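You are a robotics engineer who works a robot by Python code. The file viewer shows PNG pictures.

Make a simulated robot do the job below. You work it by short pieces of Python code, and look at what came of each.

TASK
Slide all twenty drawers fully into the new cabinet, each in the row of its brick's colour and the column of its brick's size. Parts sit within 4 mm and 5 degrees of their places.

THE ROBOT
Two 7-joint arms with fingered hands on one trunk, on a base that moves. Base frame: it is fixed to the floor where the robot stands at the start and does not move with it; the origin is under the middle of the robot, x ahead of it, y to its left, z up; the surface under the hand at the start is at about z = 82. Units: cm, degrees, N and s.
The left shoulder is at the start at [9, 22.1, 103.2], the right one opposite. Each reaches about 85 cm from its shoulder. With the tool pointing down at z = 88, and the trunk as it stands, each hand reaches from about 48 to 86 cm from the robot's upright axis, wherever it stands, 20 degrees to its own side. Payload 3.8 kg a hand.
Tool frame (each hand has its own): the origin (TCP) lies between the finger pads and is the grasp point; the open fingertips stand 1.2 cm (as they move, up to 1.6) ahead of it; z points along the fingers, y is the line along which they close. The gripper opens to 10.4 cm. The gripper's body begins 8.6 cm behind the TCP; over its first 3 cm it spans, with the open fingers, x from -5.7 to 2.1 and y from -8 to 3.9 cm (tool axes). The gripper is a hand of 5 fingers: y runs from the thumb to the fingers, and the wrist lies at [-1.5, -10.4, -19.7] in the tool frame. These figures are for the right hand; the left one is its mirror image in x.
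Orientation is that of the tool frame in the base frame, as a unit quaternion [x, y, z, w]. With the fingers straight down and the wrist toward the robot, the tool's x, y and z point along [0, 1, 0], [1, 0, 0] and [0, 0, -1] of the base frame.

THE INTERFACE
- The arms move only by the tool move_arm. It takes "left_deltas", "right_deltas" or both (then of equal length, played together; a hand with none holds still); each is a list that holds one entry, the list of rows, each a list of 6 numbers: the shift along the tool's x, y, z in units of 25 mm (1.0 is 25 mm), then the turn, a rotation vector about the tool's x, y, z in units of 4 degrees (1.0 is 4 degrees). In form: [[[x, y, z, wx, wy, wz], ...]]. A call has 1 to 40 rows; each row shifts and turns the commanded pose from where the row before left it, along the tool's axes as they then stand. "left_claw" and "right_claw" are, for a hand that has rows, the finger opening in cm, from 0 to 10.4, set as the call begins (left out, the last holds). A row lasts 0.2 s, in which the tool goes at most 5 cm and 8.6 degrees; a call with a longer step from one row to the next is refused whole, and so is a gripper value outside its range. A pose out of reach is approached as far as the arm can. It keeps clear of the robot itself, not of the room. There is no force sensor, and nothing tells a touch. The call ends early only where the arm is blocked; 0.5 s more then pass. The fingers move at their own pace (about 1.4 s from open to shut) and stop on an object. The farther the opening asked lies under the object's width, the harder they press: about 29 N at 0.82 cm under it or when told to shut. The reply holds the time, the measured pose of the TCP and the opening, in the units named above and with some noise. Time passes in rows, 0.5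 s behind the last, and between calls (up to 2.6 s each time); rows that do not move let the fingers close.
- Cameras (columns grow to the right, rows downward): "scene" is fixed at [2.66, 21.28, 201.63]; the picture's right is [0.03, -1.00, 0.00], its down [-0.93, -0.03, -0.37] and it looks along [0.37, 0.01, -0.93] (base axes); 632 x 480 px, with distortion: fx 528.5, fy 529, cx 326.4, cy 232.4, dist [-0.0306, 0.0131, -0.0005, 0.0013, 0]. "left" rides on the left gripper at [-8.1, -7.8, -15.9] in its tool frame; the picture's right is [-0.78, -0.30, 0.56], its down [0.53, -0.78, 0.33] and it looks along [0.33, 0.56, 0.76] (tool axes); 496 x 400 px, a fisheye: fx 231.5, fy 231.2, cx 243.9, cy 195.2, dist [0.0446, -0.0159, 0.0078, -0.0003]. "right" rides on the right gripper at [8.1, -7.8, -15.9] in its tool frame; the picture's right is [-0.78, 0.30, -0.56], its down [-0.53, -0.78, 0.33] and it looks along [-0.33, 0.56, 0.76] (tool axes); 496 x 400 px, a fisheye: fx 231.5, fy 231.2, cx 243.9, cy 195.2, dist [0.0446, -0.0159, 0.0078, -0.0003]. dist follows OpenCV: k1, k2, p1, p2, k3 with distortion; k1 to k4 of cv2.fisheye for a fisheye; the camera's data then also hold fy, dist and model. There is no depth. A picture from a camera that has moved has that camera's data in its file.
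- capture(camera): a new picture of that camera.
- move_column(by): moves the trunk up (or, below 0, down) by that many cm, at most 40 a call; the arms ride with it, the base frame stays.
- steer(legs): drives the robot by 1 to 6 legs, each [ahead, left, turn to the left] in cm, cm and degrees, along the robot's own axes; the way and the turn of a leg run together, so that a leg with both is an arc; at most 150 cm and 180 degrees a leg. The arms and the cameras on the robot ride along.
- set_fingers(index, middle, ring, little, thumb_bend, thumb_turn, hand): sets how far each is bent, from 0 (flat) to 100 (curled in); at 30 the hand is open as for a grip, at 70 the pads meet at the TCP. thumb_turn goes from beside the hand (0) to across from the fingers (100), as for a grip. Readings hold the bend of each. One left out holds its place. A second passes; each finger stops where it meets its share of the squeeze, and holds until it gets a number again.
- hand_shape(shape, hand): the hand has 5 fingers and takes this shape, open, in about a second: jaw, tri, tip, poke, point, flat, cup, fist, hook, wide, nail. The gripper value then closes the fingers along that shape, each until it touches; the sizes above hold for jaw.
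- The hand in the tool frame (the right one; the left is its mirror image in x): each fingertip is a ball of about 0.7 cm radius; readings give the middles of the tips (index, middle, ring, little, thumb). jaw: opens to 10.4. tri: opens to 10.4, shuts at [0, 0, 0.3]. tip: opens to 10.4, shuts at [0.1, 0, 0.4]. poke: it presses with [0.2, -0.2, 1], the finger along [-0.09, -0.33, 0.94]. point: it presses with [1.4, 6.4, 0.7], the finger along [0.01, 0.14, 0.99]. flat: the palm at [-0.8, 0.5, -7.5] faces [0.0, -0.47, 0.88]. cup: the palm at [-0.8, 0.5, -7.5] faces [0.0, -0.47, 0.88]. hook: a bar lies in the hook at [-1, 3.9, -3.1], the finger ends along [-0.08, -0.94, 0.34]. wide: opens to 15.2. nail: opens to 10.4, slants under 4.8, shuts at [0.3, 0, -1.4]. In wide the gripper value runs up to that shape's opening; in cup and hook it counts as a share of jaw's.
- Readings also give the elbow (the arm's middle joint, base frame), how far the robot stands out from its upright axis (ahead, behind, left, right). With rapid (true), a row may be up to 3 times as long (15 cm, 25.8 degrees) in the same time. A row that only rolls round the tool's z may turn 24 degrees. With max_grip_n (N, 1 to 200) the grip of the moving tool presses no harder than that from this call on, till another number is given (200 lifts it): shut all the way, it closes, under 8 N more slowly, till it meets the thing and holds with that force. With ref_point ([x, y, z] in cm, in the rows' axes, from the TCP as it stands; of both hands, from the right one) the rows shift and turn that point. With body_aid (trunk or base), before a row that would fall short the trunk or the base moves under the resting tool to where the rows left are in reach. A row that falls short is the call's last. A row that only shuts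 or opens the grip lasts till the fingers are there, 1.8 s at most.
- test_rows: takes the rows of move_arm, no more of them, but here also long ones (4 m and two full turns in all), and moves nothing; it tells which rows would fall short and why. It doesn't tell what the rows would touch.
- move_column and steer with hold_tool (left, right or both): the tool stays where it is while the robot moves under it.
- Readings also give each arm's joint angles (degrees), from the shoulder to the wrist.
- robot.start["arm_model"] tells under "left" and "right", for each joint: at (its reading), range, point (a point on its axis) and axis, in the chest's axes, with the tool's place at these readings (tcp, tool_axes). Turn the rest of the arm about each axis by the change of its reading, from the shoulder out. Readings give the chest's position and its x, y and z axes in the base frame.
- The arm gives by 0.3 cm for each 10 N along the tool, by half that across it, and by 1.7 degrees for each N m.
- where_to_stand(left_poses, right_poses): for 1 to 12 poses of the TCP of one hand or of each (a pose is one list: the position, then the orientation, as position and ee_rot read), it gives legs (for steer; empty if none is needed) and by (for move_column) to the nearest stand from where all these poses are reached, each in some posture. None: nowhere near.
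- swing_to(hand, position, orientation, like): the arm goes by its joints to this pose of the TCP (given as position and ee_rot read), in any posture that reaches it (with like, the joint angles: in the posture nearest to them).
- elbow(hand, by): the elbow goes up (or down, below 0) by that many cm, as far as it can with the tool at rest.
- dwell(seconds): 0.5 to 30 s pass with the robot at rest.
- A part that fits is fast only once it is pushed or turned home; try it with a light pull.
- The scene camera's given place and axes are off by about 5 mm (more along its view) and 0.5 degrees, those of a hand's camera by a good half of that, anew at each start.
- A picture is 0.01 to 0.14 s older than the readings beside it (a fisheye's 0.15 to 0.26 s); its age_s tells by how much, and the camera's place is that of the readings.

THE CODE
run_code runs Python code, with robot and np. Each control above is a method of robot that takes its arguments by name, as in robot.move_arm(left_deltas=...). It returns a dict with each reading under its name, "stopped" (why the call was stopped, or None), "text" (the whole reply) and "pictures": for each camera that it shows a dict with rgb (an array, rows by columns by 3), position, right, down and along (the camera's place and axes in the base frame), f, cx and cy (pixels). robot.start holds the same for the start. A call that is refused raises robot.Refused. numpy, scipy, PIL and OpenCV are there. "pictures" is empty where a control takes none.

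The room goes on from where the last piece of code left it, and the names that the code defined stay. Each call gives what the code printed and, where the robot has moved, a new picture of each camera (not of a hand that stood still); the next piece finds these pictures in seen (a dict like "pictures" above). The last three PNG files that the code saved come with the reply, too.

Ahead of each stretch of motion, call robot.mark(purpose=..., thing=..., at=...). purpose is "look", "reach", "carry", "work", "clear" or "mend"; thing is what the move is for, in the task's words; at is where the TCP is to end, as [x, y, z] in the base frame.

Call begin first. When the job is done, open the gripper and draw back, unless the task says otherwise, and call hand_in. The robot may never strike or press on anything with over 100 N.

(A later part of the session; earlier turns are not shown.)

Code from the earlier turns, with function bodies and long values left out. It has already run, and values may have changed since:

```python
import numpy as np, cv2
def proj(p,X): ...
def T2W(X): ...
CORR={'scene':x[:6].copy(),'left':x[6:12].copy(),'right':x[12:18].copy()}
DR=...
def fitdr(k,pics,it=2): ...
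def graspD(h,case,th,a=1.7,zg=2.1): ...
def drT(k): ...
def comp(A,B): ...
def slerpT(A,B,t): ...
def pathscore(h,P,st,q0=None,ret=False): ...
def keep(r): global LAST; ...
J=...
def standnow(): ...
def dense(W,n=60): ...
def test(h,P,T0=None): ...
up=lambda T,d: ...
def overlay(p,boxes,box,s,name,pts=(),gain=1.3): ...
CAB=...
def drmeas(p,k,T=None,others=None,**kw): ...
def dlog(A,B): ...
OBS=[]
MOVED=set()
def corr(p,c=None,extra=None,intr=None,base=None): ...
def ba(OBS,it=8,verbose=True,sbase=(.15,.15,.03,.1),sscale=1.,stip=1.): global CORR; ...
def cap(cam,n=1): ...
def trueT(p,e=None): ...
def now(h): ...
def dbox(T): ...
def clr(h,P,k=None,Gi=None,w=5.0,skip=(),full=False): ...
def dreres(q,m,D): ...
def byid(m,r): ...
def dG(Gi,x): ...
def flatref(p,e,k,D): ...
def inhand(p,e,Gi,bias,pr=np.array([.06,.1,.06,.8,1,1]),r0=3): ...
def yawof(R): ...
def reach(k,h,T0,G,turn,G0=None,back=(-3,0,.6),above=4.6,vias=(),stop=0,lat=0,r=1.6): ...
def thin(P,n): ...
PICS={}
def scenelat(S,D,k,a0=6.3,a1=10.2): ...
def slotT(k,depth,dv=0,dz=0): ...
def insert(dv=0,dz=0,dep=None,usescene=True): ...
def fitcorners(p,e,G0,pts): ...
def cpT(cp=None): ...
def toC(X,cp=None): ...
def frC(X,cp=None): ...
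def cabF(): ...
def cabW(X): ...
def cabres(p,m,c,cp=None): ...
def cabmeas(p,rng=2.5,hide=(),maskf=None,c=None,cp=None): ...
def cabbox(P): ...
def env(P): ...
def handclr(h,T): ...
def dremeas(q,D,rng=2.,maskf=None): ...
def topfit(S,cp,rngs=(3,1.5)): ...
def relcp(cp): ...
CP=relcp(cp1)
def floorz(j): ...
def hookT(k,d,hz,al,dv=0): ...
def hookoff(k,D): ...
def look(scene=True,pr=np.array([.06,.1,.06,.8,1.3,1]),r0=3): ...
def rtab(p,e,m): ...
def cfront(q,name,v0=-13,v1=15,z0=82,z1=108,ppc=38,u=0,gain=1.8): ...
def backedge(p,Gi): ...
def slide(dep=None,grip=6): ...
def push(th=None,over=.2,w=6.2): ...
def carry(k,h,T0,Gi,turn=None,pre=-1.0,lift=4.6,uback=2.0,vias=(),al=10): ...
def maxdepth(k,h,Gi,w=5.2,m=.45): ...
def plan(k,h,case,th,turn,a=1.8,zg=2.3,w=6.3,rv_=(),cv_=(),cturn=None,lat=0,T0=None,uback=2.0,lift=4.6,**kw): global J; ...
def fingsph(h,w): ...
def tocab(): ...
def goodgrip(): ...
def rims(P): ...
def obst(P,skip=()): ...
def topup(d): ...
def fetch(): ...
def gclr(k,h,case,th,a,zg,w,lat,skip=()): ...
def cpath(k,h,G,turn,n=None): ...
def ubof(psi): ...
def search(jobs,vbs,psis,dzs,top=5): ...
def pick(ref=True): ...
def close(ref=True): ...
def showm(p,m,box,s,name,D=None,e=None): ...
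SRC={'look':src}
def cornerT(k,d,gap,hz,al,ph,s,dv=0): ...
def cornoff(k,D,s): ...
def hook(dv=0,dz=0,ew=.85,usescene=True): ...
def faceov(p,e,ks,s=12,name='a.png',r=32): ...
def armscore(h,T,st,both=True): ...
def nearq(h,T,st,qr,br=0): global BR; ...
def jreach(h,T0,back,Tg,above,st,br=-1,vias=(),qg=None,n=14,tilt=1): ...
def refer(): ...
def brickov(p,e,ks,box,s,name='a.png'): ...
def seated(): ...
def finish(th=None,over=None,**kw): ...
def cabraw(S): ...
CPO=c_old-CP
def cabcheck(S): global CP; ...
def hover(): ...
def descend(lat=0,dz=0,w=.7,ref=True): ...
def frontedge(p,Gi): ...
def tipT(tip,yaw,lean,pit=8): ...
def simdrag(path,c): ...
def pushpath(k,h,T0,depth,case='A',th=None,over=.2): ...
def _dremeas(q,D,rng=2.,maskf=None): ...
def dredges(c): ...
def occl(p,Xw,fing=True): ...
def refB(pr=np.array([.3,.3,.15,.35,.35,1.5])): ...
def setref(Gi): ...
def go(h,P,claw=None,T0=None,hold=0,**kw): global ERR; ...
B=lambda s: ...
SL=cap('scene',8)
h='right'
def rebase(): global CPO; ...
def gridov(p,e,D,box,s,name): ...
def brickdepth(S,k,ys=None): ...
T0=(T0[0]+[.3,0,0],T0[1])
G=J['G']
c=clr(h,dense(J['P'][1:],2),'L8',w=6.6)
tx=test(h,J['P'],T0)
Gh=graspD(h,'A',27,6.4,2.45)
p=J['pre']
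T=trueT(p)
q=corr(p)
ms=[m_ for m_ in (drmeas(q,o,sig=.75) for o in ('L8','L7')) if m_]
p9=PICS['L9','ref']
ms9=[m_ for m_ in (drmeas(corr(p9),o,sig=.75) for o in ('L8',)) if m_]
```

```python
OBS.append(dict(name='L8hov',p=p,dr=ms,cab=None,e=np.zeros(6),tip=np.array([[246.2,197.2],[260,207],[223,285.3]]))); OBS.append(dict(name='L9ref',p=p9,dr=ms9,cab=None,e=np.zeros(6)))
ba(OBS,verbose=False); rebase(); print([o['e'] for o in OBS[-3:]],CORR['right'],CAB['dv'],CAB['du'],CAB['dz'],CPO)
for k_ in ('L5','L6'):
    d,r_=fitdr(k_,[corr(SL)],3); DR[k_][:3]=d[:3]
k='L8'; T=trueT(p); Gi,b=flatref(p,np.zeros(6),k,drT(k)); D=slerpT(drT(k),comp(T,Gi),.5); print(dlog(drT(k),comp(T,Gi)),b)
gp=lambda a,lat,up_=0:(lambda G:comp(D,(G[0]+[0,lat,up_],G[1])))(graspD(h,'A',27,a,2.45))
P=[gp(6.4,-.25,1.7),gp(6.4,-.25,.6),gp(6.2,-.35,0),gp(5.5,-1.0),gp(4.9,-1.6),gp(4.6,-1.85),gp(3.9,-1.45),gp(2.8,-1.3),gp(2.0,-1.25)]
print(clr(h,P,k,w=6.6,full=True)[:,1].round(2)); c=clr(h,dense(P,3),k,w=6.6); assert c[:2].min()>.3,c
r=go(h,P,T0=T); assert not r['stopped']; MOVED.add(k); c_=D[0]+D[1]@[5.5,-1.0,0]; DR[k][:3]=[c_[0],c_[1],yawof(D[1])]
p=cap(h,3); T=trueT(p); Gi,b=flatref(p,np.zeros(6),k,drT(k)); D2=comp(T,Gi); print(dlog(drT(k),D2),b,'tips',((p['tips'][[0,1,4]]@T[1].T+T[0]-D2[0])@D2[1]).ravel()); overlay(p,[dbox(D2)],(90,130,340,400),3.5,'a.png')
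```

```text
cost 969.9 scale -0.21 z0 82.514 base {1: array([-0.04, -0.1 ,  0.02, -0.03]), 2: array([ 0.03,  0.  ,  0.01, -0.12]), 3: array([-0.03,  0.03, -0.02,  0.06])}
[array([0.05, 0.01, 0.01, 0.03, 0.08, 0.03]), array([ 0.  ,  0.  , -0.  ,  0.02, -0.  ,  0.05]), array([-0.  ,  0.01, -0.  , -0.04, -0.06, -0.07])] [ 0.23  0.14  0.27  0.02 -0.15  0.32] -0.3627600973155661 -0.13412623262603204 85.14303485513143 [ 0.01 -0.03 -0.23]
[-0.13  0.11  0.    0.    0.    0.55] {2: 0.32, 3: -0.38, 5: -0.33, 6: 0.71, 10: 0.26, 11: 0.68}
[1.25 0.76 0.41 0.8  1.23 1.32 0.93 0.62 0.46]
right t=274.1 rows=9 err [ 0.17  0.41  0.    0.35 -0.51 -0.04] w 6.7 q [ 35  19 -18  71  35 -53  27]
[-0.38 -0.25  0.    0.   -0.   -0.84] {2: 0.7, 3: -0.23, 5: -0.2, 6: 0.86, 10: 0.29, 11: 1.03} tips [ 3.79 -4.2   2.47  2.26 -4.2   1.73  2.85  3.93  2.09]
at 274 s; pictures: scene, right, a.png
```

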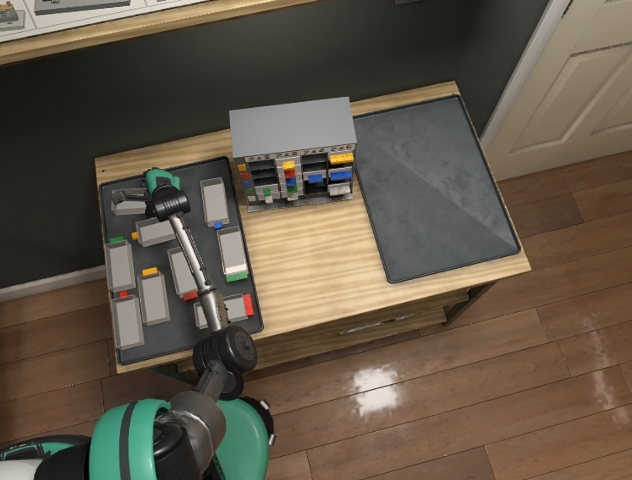

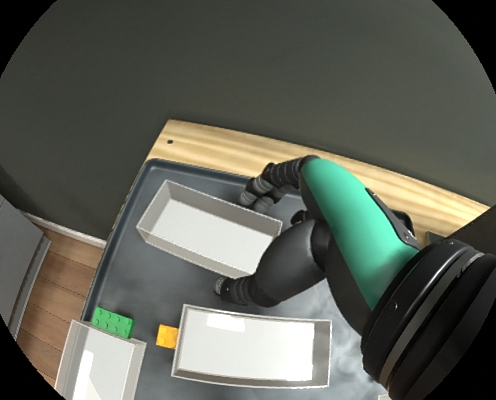

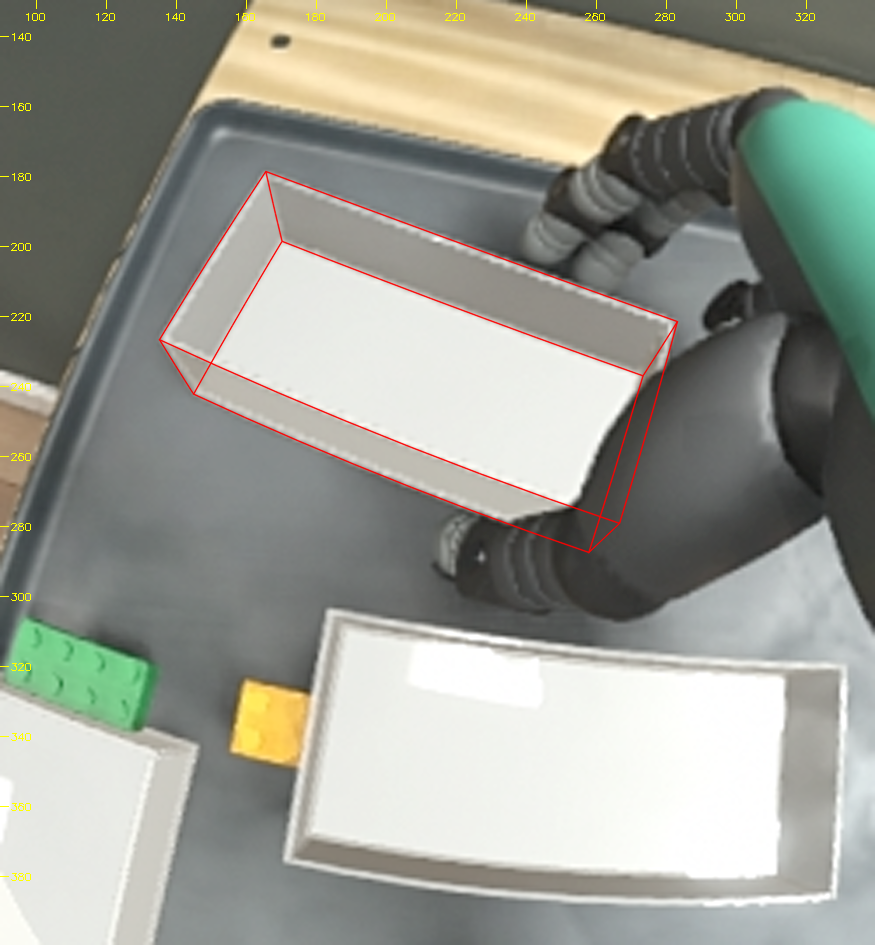

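```python
c_=D2[0]+D2[1][:,0]*5.5; DR[k][:3]=[c_[0],c_[1],yawof(D2[1])]; J['G']=graspD(h,'A',27,2.8,2.4); close()
BIASA={5:0,6:.83,2:.92,3:.05,0:0,1:.83,7:.92,8:.05,10:.16,11:.6,12:.35}
def refA(pr=np.array([.3,.3,.2,.35,.35,1.5])):
    p,e=J['ref'],J['eref']; G6,x,info,m=inhand(p,e,J['Gi'],BIASA,pr,3); print('6-dof',x,info,'far end shift',(G6[0]+G6[1]@[10.97,0,0]-J['Gi'][0]-J['Gi'][1]@[10.97,0,0])@G6[1]); return G6
G6=refA()
```

```text
width 4.74 [[0.75, 3.06, 0.35], [-0.88, 2.96, 0.42]] [-0.01, -3.3, 0.24]
e [ 0.04 -0.09 -0.05  0.14 -0.03 -0.09] ['L7'] moved [ 0.17  0.05 -0.    0.   -0.    0.65] vs plan [ 0.33  0.17 -0.13  0.37  0.32 -0.06] {2: 0.93, 3: -0.06, 5: -0.11, 6: 0.88, 10: 0.24, 11: 0.89} tips y [-3.22 -3.13  3.13]
6-dof [ 0.03 -0.02 -0.08 -0.13 -0.22 -0.06] {2: (11, 0.03), 3: (12, 0.05), 5: (12, -0.05), 6: (18, 0.02), 10: (11, 0.09), 11: (8, 0.13)} far end shift [ 0.04 -0.04 -0.05]
at 275 s; pictures: scene, right, a.png
```

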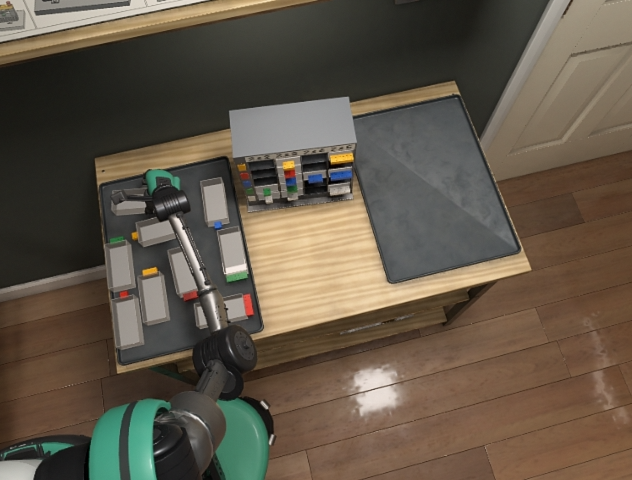

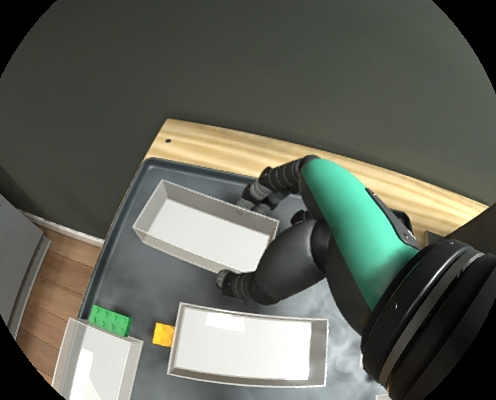

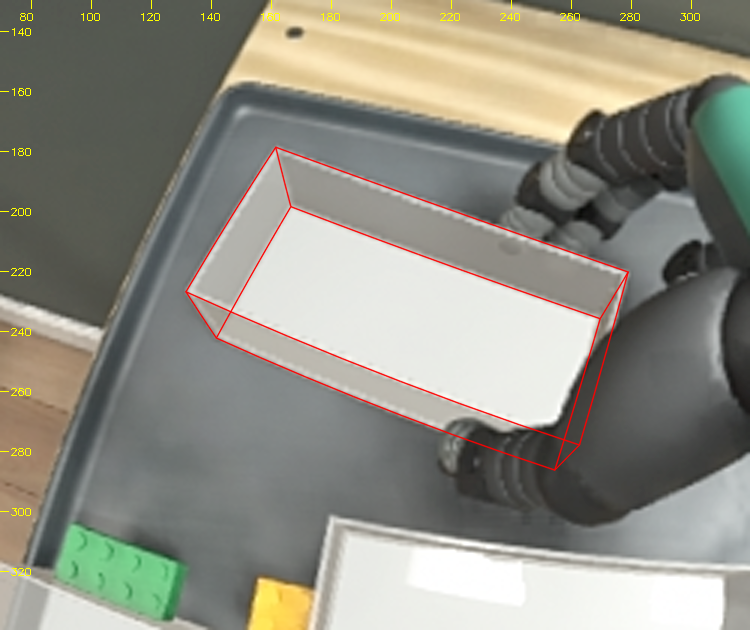

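```python
setref(slerpT(J['Gi'],G6,.7)); assert goodgrip(); tocab()
```

```text
{2: 0.94, 3: 0.06, 5: -0.06, 6: 0.84, 10: 0.25, 11: 0.77}
[4.36 2.82 0.91] every row is in reach
right t=279.3 rows=17 err [ 0.29  0.07  0.   -0.26  0.39  0.15] w 4.57 q [ -3  20  28 103  -4 -60  84]
cabinet [-0.   -0.    0.02] 77
e [ 0.04  0.03 -0.12 -0.11 -0.1   0.04] n 30 rms 0.26 slip [ 0.02 -0.09  0.03  0.11 -0.25 -0.66] {2: (8, 0.02), 3: (11, -0.12), 5: (12, 0.03), 6: (18, -0.01), 10: (11, -0.04), 11: (8, -0.05)}
corner: vision [-0.37  0.39  0.52  0.01  9.96  7.44] kinem [-0.52  0.43  0.49 -0.06  9.89  7.53] scene [-0.01, 0.1, 24.0]
at 280 s; pictures: scene, right, a.png
```

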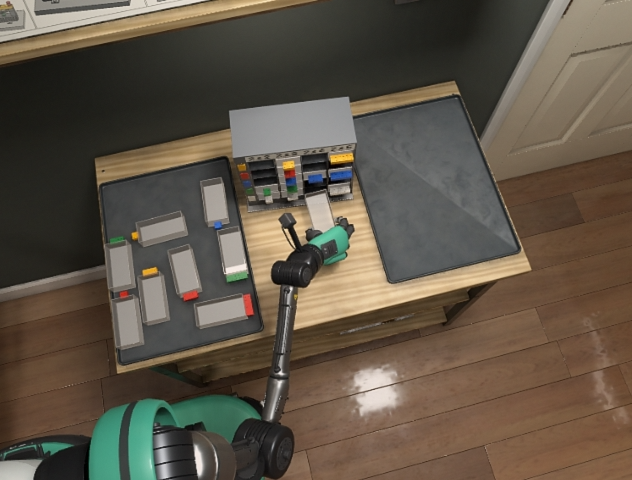

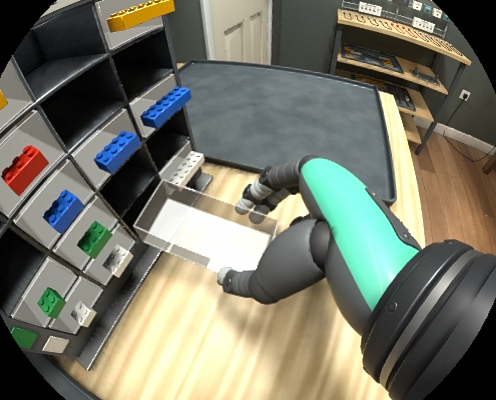

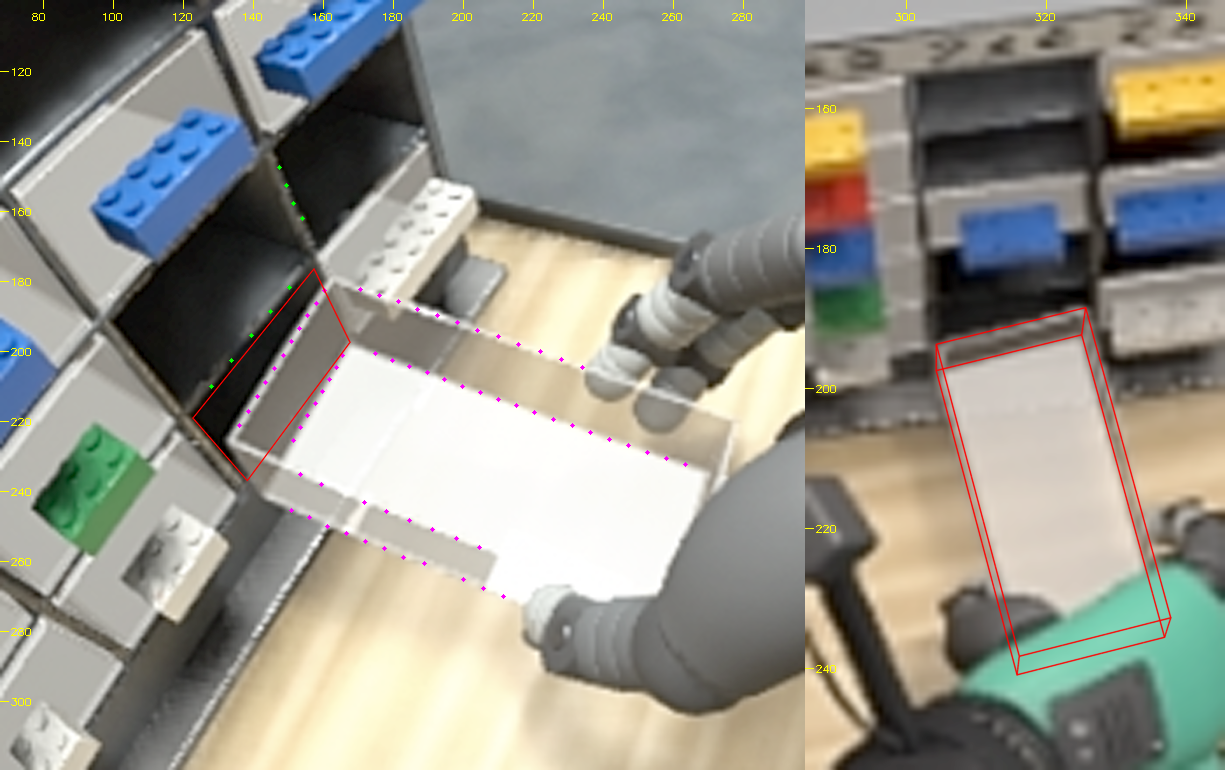

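```python
src=SRC['hook'].replace("free=((abs(f1[0]-f0[0])<.15","free=((abs(b1[0]-b0[0])<.2 and b1[1]>10 and abs(b0[0])<.25) or (abs(f1[0]-f0[0])<.15"); exec(src); SRC['hook']=src
J['dep']=min(maxdepth(k,h,J['Gn'],m=.6),6); print(J['dep'],frontedge(J['p'],J['Gn'])); finish(th=34,over=.42)
```

```text
4.8000000000000025 (-0.08, 54.5)
dv 0.01 [3.69 2.49 9.  ]
right t=281.9 rows=8 err [-0.21 -0.08  0.1   0.27  0.17  0.11] w 4.54 q [ 10  22  22  96 -13 -76  86]
far edge (0.07, 62.1) (0.05, 54.6) slip [ 0.01  0.03 -0.   -0.    0.49  1.04] {2: (11, 0.0), 3: (8, -0.07), 5: (10, 0.03), 6: (18, -0.01), 11: (5, 0.01)}
at entry [ 1.3  -0.   -0.16  0.3  -0.22  1.37]
cabinet [-0.    0.    0.01] 75
front edge (-0.08, 54.5) (-0.08, 54.7)
right t=283.3 rows=5 err [-0.1  -0.06  0.07 -0.31  0.15  0.1 ] w 4.59 q [ 17  23  18  88 -16 -76  88]
cabinet [-0.   -0.    0.03] 77
depth 4.84
[2.82 0.81 9.  ] 0.42 every row is in reach
right t=287.8 rows=12 err [-0.43  0.17 -0.09 -0.01  0.41 -0.28] w 6.25 q [ 14  18  16  91 -20 -72  94]
cabinet [-0.   -0.    0.02] 75
tip vs front [-2.38  0.15  1.43]
at 288 s; pictures: scene, right, b.png, c.png, d.png
```

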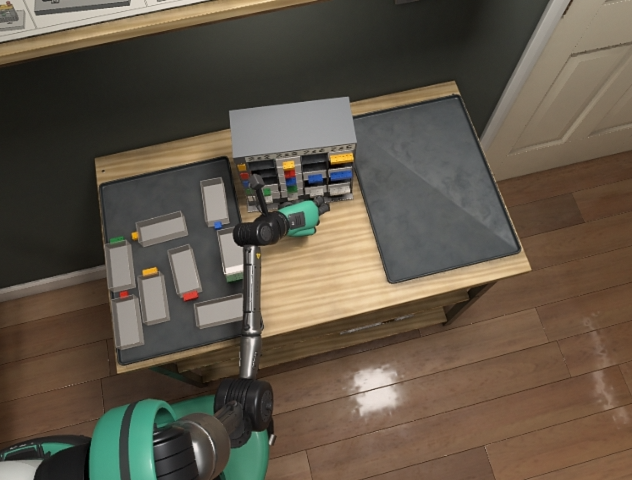

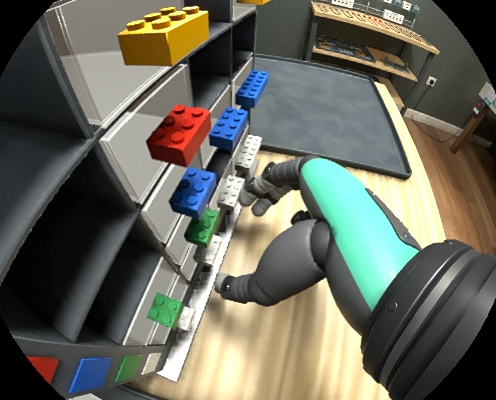

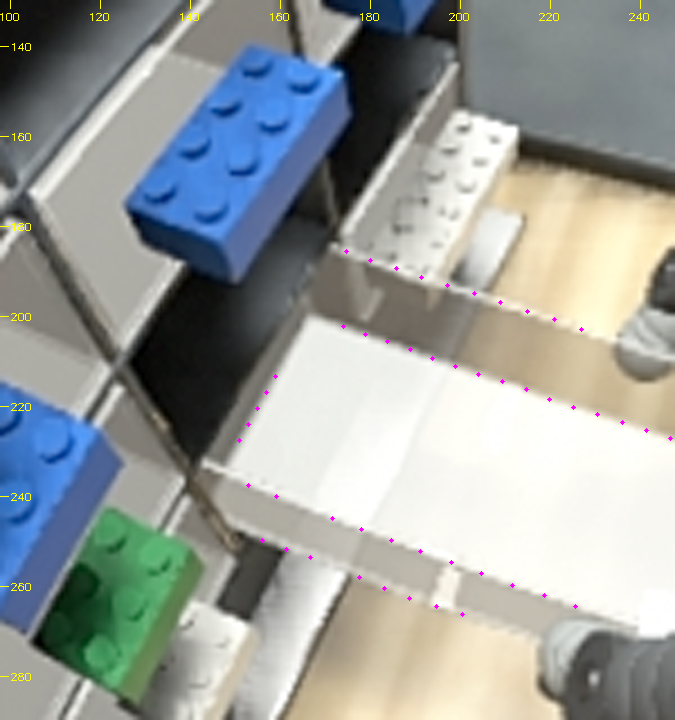

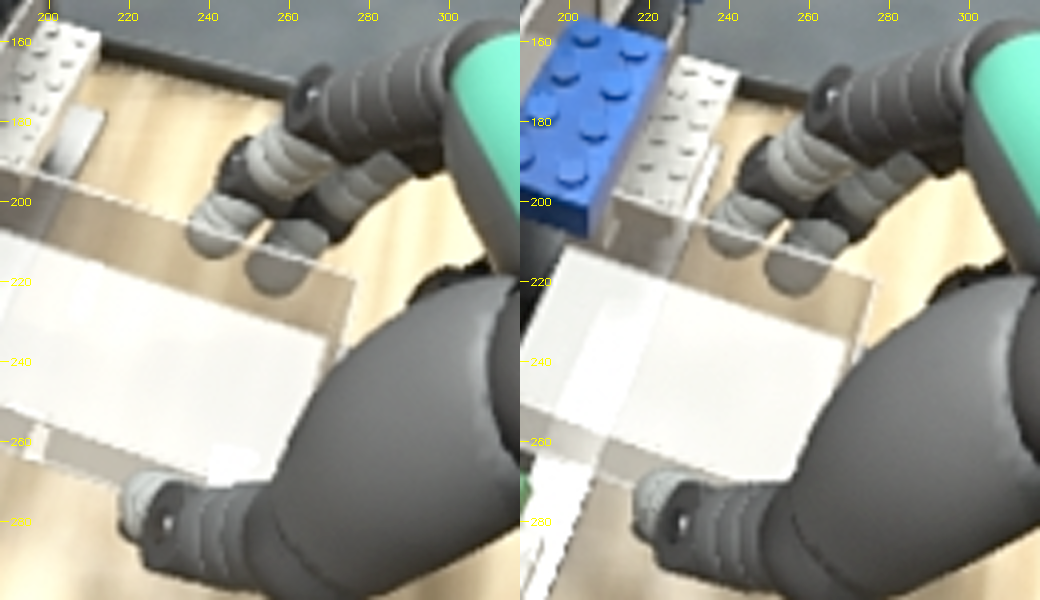

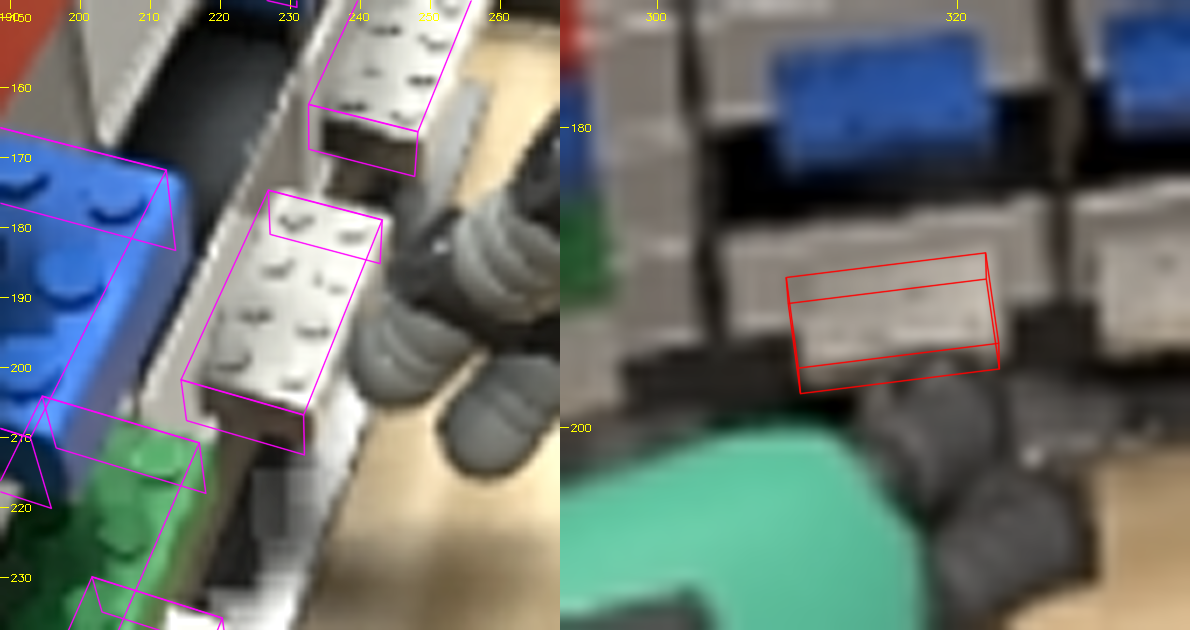

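```python
print(brickdepth(cap('scene',6),'L8')); T0=now(h); T0=(T0[0]+[.3,0,0],T0[1]); st=standnow(); BR=-1
for j_ in [('L7','right','B',30,2,-90),('L6','right','A',12,1.9,180),('L3','right','A',20,1.8,0),('L4','right','A',15,1.8,180),('L5','right','A',10,1.8,180),('L1','right','A',25,1.8,90),('L2','right','A',12,1.8,0),('L10','right','A',20,1.8,0)]:
    P=cpath(j_[0],'right',graspD('right',j_[2],j_[3],j_[4],2.5),j_[5]); print(j_[0],[round(pathscore('right',P,st[:3]+(dz,))) for dz in (17.5,21,24,27,30)])
print(LAST['trunk travel left (down, up)'])
plan('L7','right','B',30,90,a=2.0,zg=2.4,w=7,back=(-4,0,.5),rv_=[(-8,18,93)],cv_=[(-7,30,96),(-10,18,101)],cturn=-88,T0=T0)
```

```text
(np.float64(0.44), np.float64(0.26))
L7 [15, 20, 24, 24, 24]
L6 [24, 27, 1, 1, 1]
L3 [7, 12, 17, 17, 17]
L4 [19, 23, 26, 26, 26]
L5 [10, 15, 20, 20, 20]
L1 [12, 17, 23, 23, 23]
L2 [14, 17, 18, 18, 18]
L10 [18, 22, 24, 24, 24]
[-30.0, 15.7]
L7 yellow 2x2 drawer rows 21 14 depth 6.0 | reach clr [3.08 1.24 9.  ] own 0.83 carry clr [7.01 4.3  0.98] end [3.08 1.24 9.  ] push [1.74 1.26 9.  ]
every row is in reach
at 288 s; pictures: scene
```

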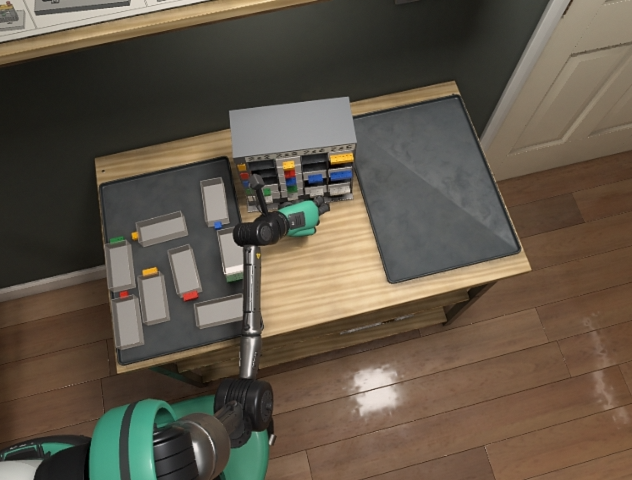

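```python
def after():
    G6=refA() if J['case']=='A' else refB()[0]; setref(slerpT(J['Gi'],G6,.7))
    if goodgrip(): tocab()
    else: print('CHECK THE GRIP')
def fetch(): pick(); after()
src=SRC['look'].replace("pr=np.array([.06,.1,.06,.8,1.3,1])","pr=np.array([.06,.1,.06,.8,2,1.2])"); exec(src); SRC['look']=src
fetch()
```

```text
right t=292.5 rows=21 err [-0.21 -0.11  0.07 -0.08 -0.32  0.45] w 7.19 q [ 36  17 -45  88 -10 -86  28]
tips [ 1.49  4.06  1.66  2.88  4.05  2.56  2.25 -4.5   2.19]
width 4.79 [[0.84, 2.77, 0.43], [-0.9, 2.87, 0.3]] [-0.02, -3.58, 0.33]
e [0. 0. 0. 0. 0. 0.] [] moved [-0.12 -0.37 -0.   -0.   -0.    0.01] vs plan [-0.25 -0.17 -0.1  -0.33  0.04 -0.42] {1: -0.08, 14: 0.05, 15: -0.14} tips y [ 2.91  3.01 -3.44]
6-dof [ 0.24 -0.1  -0.16 -0.05 -0.01  1.81] {0: (7, 0.07), 1: (9, 0.03), 2: (3, 0.07), 3: (5, -0.26), 14: (7, 0.16), 15: (6, -0.18), 16: (3, -0.13), 20: (3, 0.14)}
tips [ 1.56  3.03  1.88  3.    3.09  2.87  2.1  -3.33  2.36]
{0: 0.64, 1: 0.34, 3: 0.66, 14: -0.11, 15: 0.19, 16: -0.98, 20: -0.66}
[7.05 4.21 0.98] every row is in reach
right t=297.9 rows=14 err [-0.09  0.25 -0.21  0.38  0.04 -0.2 ] w 4.56 q [  1 125 -33 110  28  27  16]
cabinet [-0.   -0.    0.02] 76
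e [ 0.06 -0.01 -0.06 -0.09  0.09  0.03] n 52 rms 0.24 slip [-0.02  0.08  0.03  0.05  0.96 -0.11] {0: (7, 0.1), 1: (10, 0.03), 3: (6, 0.33), 14: (7, -0.17), 15: (6, 0.08), 16: (3, 0.32), 20: (3, 0.05)}
corner: vision [-0.9   0.32  0.04  0.48  8.93 -8.49] kinem [-0.95  0.21  0.12  0.44  8.95 -8.41] scene [-0.15, -0.4, 24.0]
at 298 s; pictures: scene, right, b.png, a.png
```

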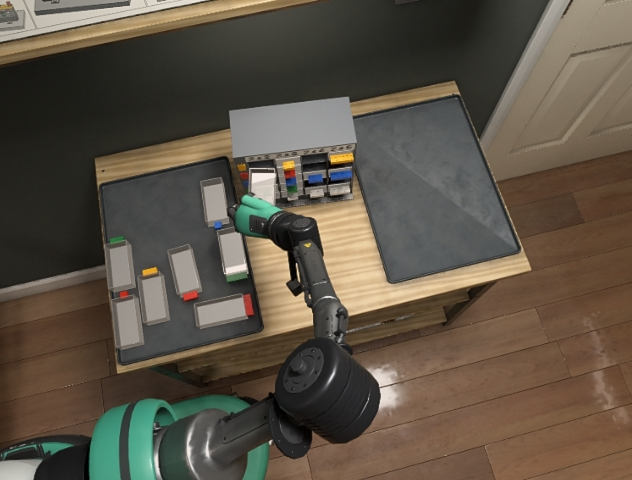

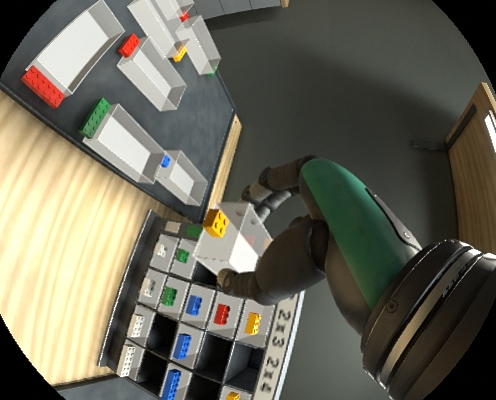

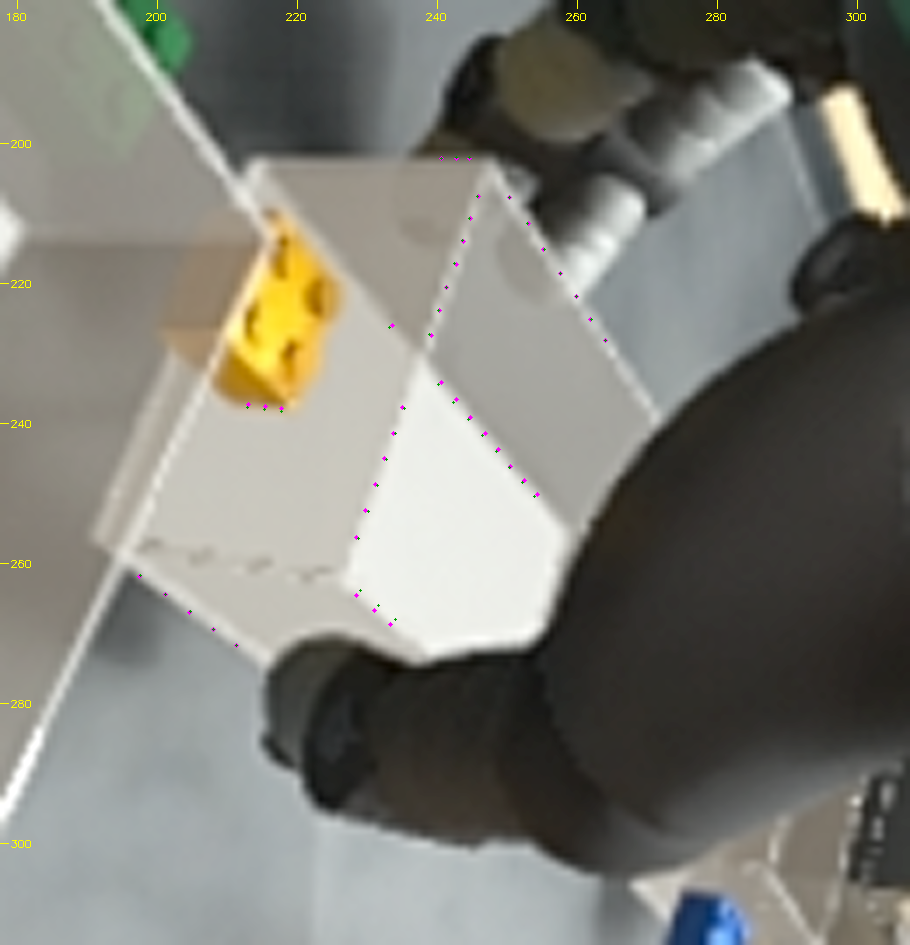

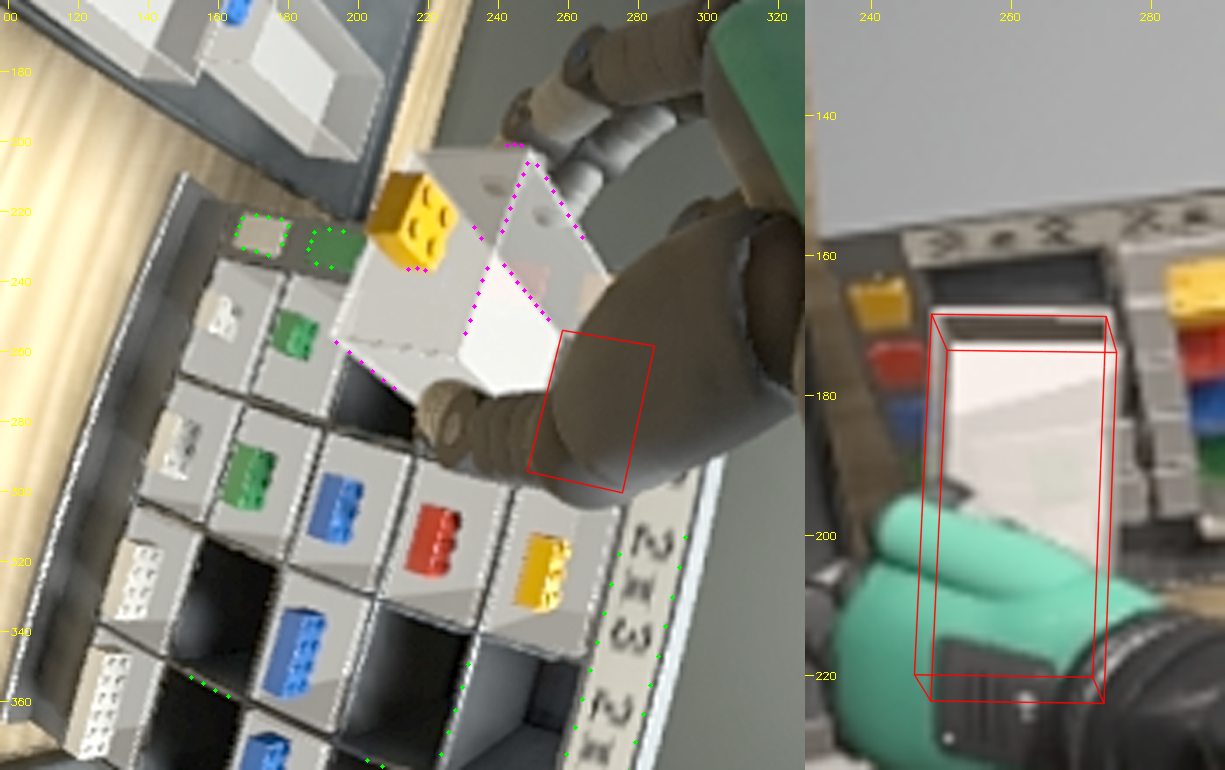

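```python
k=J['k']; G6,b6=refB(); J['Gi']=G6; G6,b6=refB(np.array([.1,.1,.08,.3,.3,1])); setref(G6); J['Gn']=dG(G6,np.array([0,0,0,.1,2.2,0])); look(r0=3)
```

```text
6-dof [ 0.09 -0.02 -0.06 -0.03  0.04  0.62] {0: (7, 0.03), 1: (9, 0.03), 2: (3, 0.1), 3: (5, -0.19), 14: (7, 0.14), 15: (6, -0.17), 16: (3, -0.1), 20: (3, 0.16), 21: (1, -0.03)}
tips [ 1.54  3.02  1.9   2.99  3.08  2.89  2.07 -3.35  2.37]
6-dof [ 0.01  0.   -0.01 -0.    0.04  0.05] {0: (7, 0.01), 1: (9, 0.03), 2: (3, 0.11), 3: (5, -0.16), 14: (7, 0.13), 15: (6, -0.17), 16: (3, -0.1), 20: (3, 0.16), 21: (1, -0.03)}
tips [ 1.54  3.02  1.91  2.98  3.07  2.89  2.06 -3.35  2.38]
{0: -0.04, 1: 0.48, 2: 1.02, 3: 0.24, 14: -0.17, 15: 0.28, 16: -0.04, 20: 0.46}
cabinet [-0.   -0.    0.02] 77
e [ 0.06 -0.01 -0.07 -0.09  0.09  0.03] n 52 rms 0.24 slip [-0.01  0.07  0.03  0.31  0.08  0.19] {0: (7, 0.12), 1: (9, 0.03), 3: (6, 0.23), 14: (7, -0.13), 15: (6, 0.03), 16: (2, 0.65), 20: (3, 0.02)}
corner: vision [-0.8   0.26 -0.03  0.6   8.79 -7.93] kinem [-0.85  0.14  0.05  0.56  8.8  -7.85] scene [-0.19, -0.46, 24.0]
at 298 s; pictures: b.png, a.png
```

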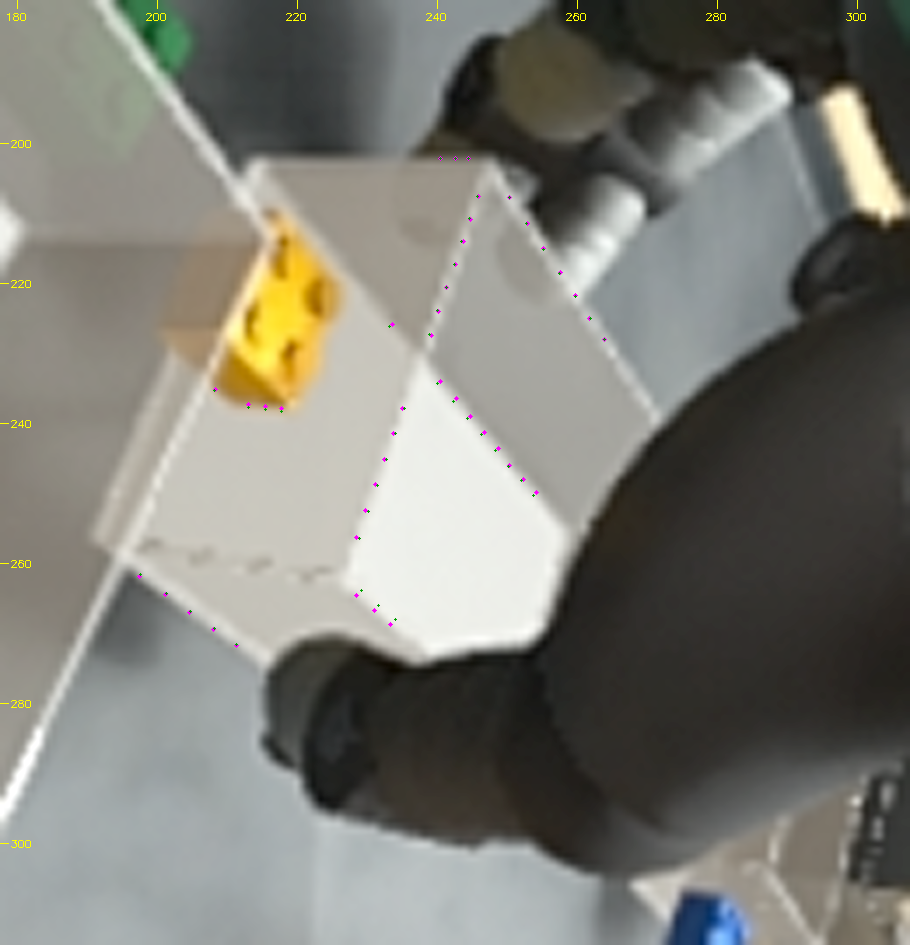

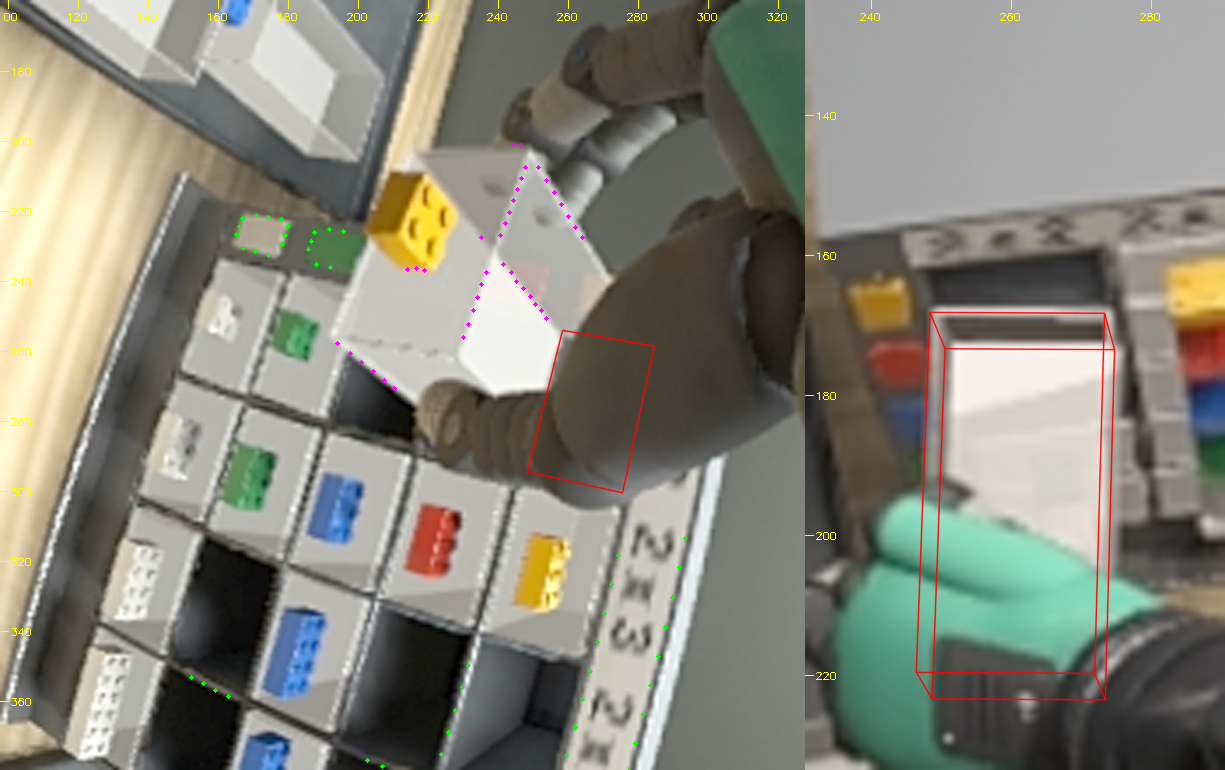

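```python
J['Gn']=dG(J['Gn'],np.array([.05,0,0,0,-1.0,-1.0])); J['D']=comp(trueT(J['p'],J['e']),J['Gn']); J['sl']=scenelat(J['S'],J['D'],k,7.5,10.4); print(cornoff(k,J['D'],J['s']),J['sl'])
q=corr(J['p'],extra=J['e']); m=dremeas(q,J['D'],1.6); print(byid(m,dreres(q,m,J['D']))); J['bias']={i:v[1] for i,v in byid(m,dreres(q,m,J['D'])).items() if v[0]>1}
J['dep']=min(maxdepth(k,h,J['Gn'],m=.6),6); print(J['dep']); finish(th=38,over=.28)
```

```text
[-0.71  0.43  0.15  0.77  9.78 -8.95] (np.float64(-0.08), np.float64(-0.34), 23)
{0: (7, 0.1), 1: (9, 0.62), 3: (6, 0.49), 14: (7, -0.29), 15: (6, -0.01), 16: (3, 0.77), 20: (3, 0.3), 21: (3, -0.01)}
6
dv 0.05 [5.76 5.61 9.  ]
right t=300.4 rows=8 err [ 0.14 -0.13  0.32 -0.14  0.02  0.24] w 4.56 q [-18 132 -20  92  22  47  28]
far edge False False slip [ 0.09 -0.01 -0.01 -0.11 -1.47 -1.1 ] {0: (7, -0.11), 1: (8, -0.01), 3: (6, 0.01), 14: (7, 0.07), 15: (6, -0.02), 16: (3, -0.49), 20: (3, 0.07), 21: (3, 0.02)}
at entry [ 1.73 -0.24  0.21 -0.2   1.86 -1.22]
cabinet [-0.   -0.    0.02] 76
front edge 0 0
right t=301.7 rows=5 err [-0.18  0.21  0.   -0.24 -0.22  0.12] w 4.58 q [-31 134 -11  79  23  52  33]
CABINET MOVED [-0.07 -0.02  0.31] 63
depth 5.85
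[1.61 0.86 9.  ] 0.26 every row is in reach
right t=306.0 rows=11 err [-0.29  0.03  0.01  0.23  0.19  0.05] w 6.33 q [-30 125 -10  76  20  52  24]
CABINET MOVED [ 0.06  0.02 -0.29] 76
tip vs front [-2.31 -0.13  1.55]
at 306 s; pictures: scene, right, b.png, c.png, d.png
```

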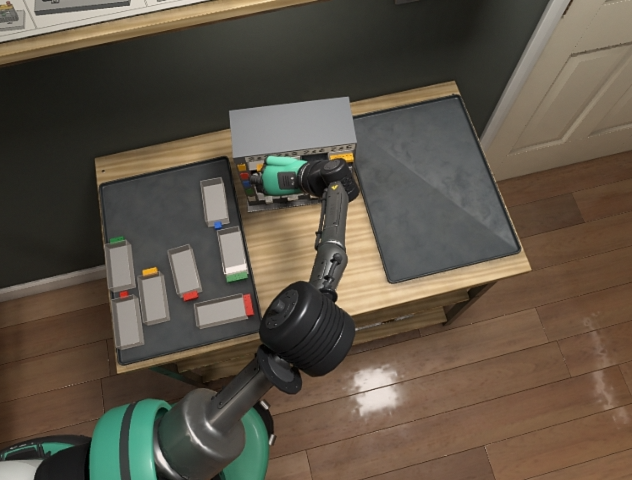

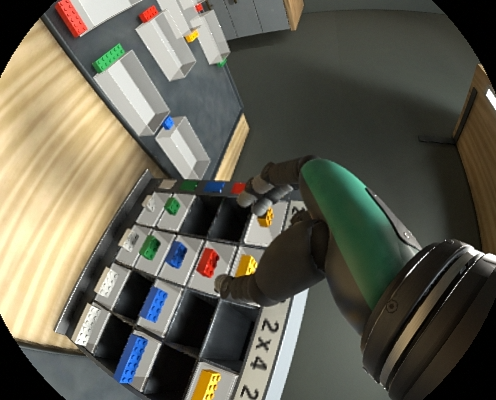

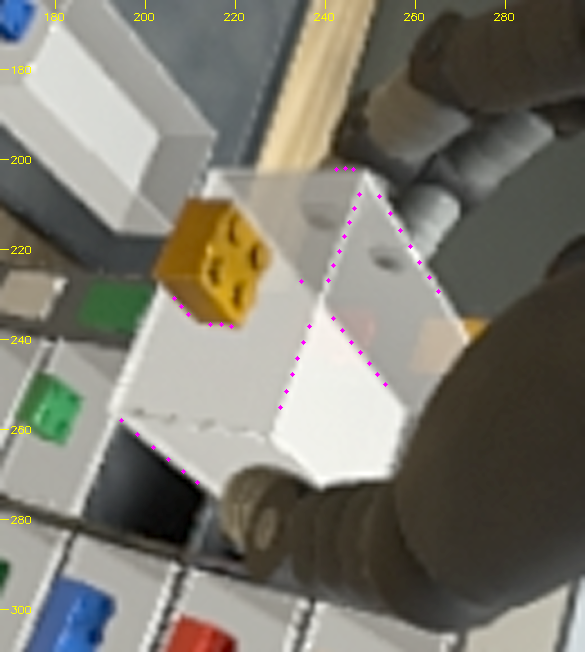

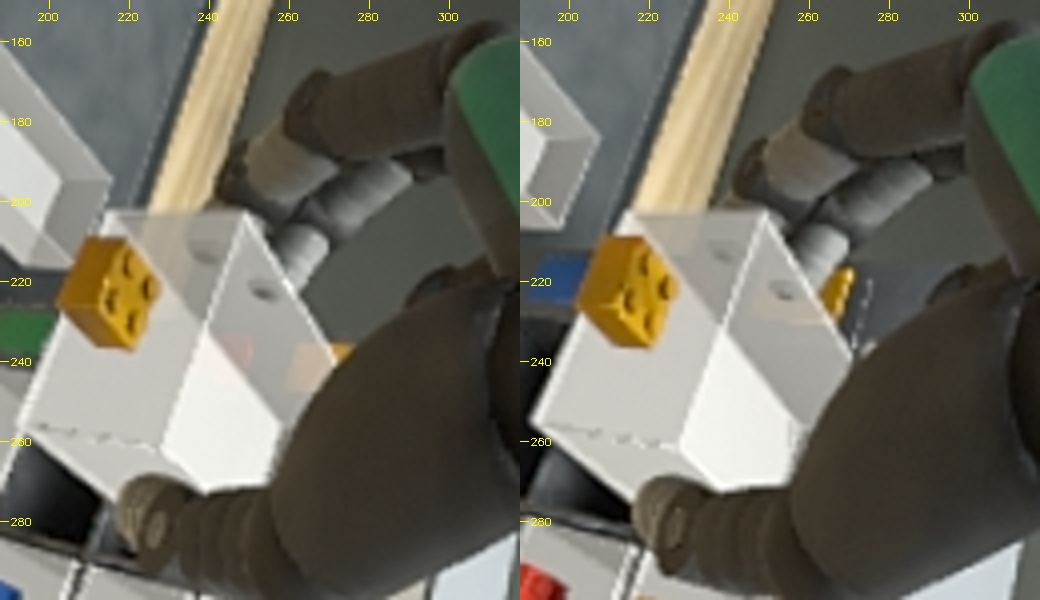

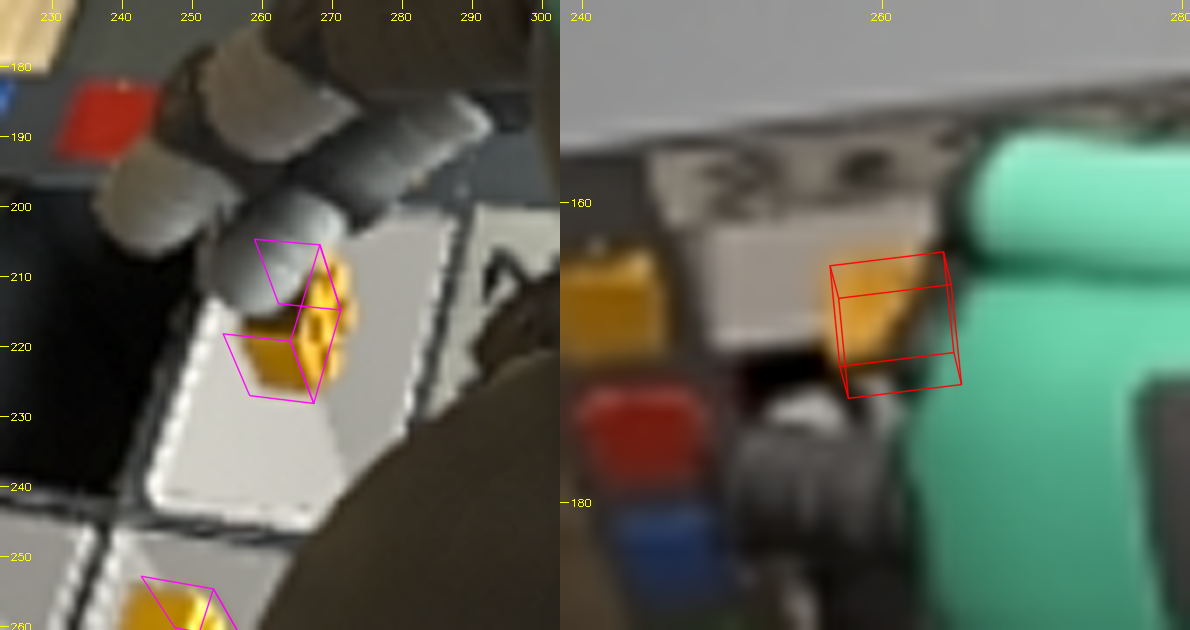

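```python
def cabcheck(S):
    global CP
    c,n=cabraw(S); c=c-CPO; d=c-CP; f_=1 if n>=72 else 2.2
    if n>40 and (np.abs(d[:2]).max()>.09*f_ or abs(d[2])>.25*f_): print('CABINET MOVED',d,n); CP=c
    else: print('cabinet',d,n)
print(CP); T0=now(h); T0=(T0[0]+[.25,0,0],T0[1]); st=standnow(); k='L6'
for th,a,zg in ((12,1.9,2.85),(16,1.9,2.88)):
    plan('L6','right','A',th,0,a=a,zg=zg,w=6.7,back=(-4,0,.5),rv_=[(-4,25,98)],cv_=[(-8,36,93),(-12,18,93)],cturn=180,T0=T0,stop=2.0,above=4.2); print(gclr(k,h,'A',th,a,zg,6.7,0))
    Tg=up(comp(drT(k),J['G']),2); I=comp(slotT(k,J['dep']),J['G']); PP=pushpath(k,h,I,J['dep'],'A',32,.4)
    P=jreach(h,T0,(-4,0,.5),Tg,2.5,st,vias=[(-4,25,99)]); print(len(P),clr(h,dense(P[1:],2),k,w=6.7),test(h,thin(P,18)+thin(J['C'],16)+[I]+thin(PP,5),T0)[:250])
```

```text
[ 2.67  0.13 -6.56]
L6 green 2x4 drawer rows 16 28 depth 5.8 | reach clr [5.25 2.41 9.  ] own 0.95 carry clr [7.67 4.35 0.91] end [5.66 2.41 9.  ] push [0.96 0.35 9.  ]
right hand would fall short: row 12, 13, 14, 15, 16, 17, 18, 19 (row 12: joint 1, 2 at its end (1 is at the shoulder); short by 2.7 cm and 3.0 degrees; another posture of the arm reaches the last pose; with body_aid the robot looks for a place from which the rows are in reach)
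idx 0.70 mid 0.35 thumb 2.17 hand 3.68 own 0.68 tipz [2.66 2.3  2.58]
27 [5.52 2.41 9.  ] every row is in reach
L6 green 2x4 drawer rows 16 28 depth 5.9 | reach clr [5.22 2.39 9.  ] own 0.93 carry clr [7.46 4.33 0.91] end [5.46 2.39 9.  ] push [1.27 0.49 9.  ]
right hand would fall short: row 12, 13, 14, 15, 16, 17, 18, 19 (row 12: joint 1, 2 at its end (1 is at the shoulder); short by 3.7 cm and 5.0 degrees; another posture of the arm reaches the last pose; with body_aid the robot looks for a place from which the rows are in reach)
idx 0.79 mid 0.32 thumb 2.21 hand 3.48 own 0.68 tipz [2.75 2.28 2.61]
28 [5.46 2.39 9.  ] every row is in reach
at 306 s; pictures: scene
```

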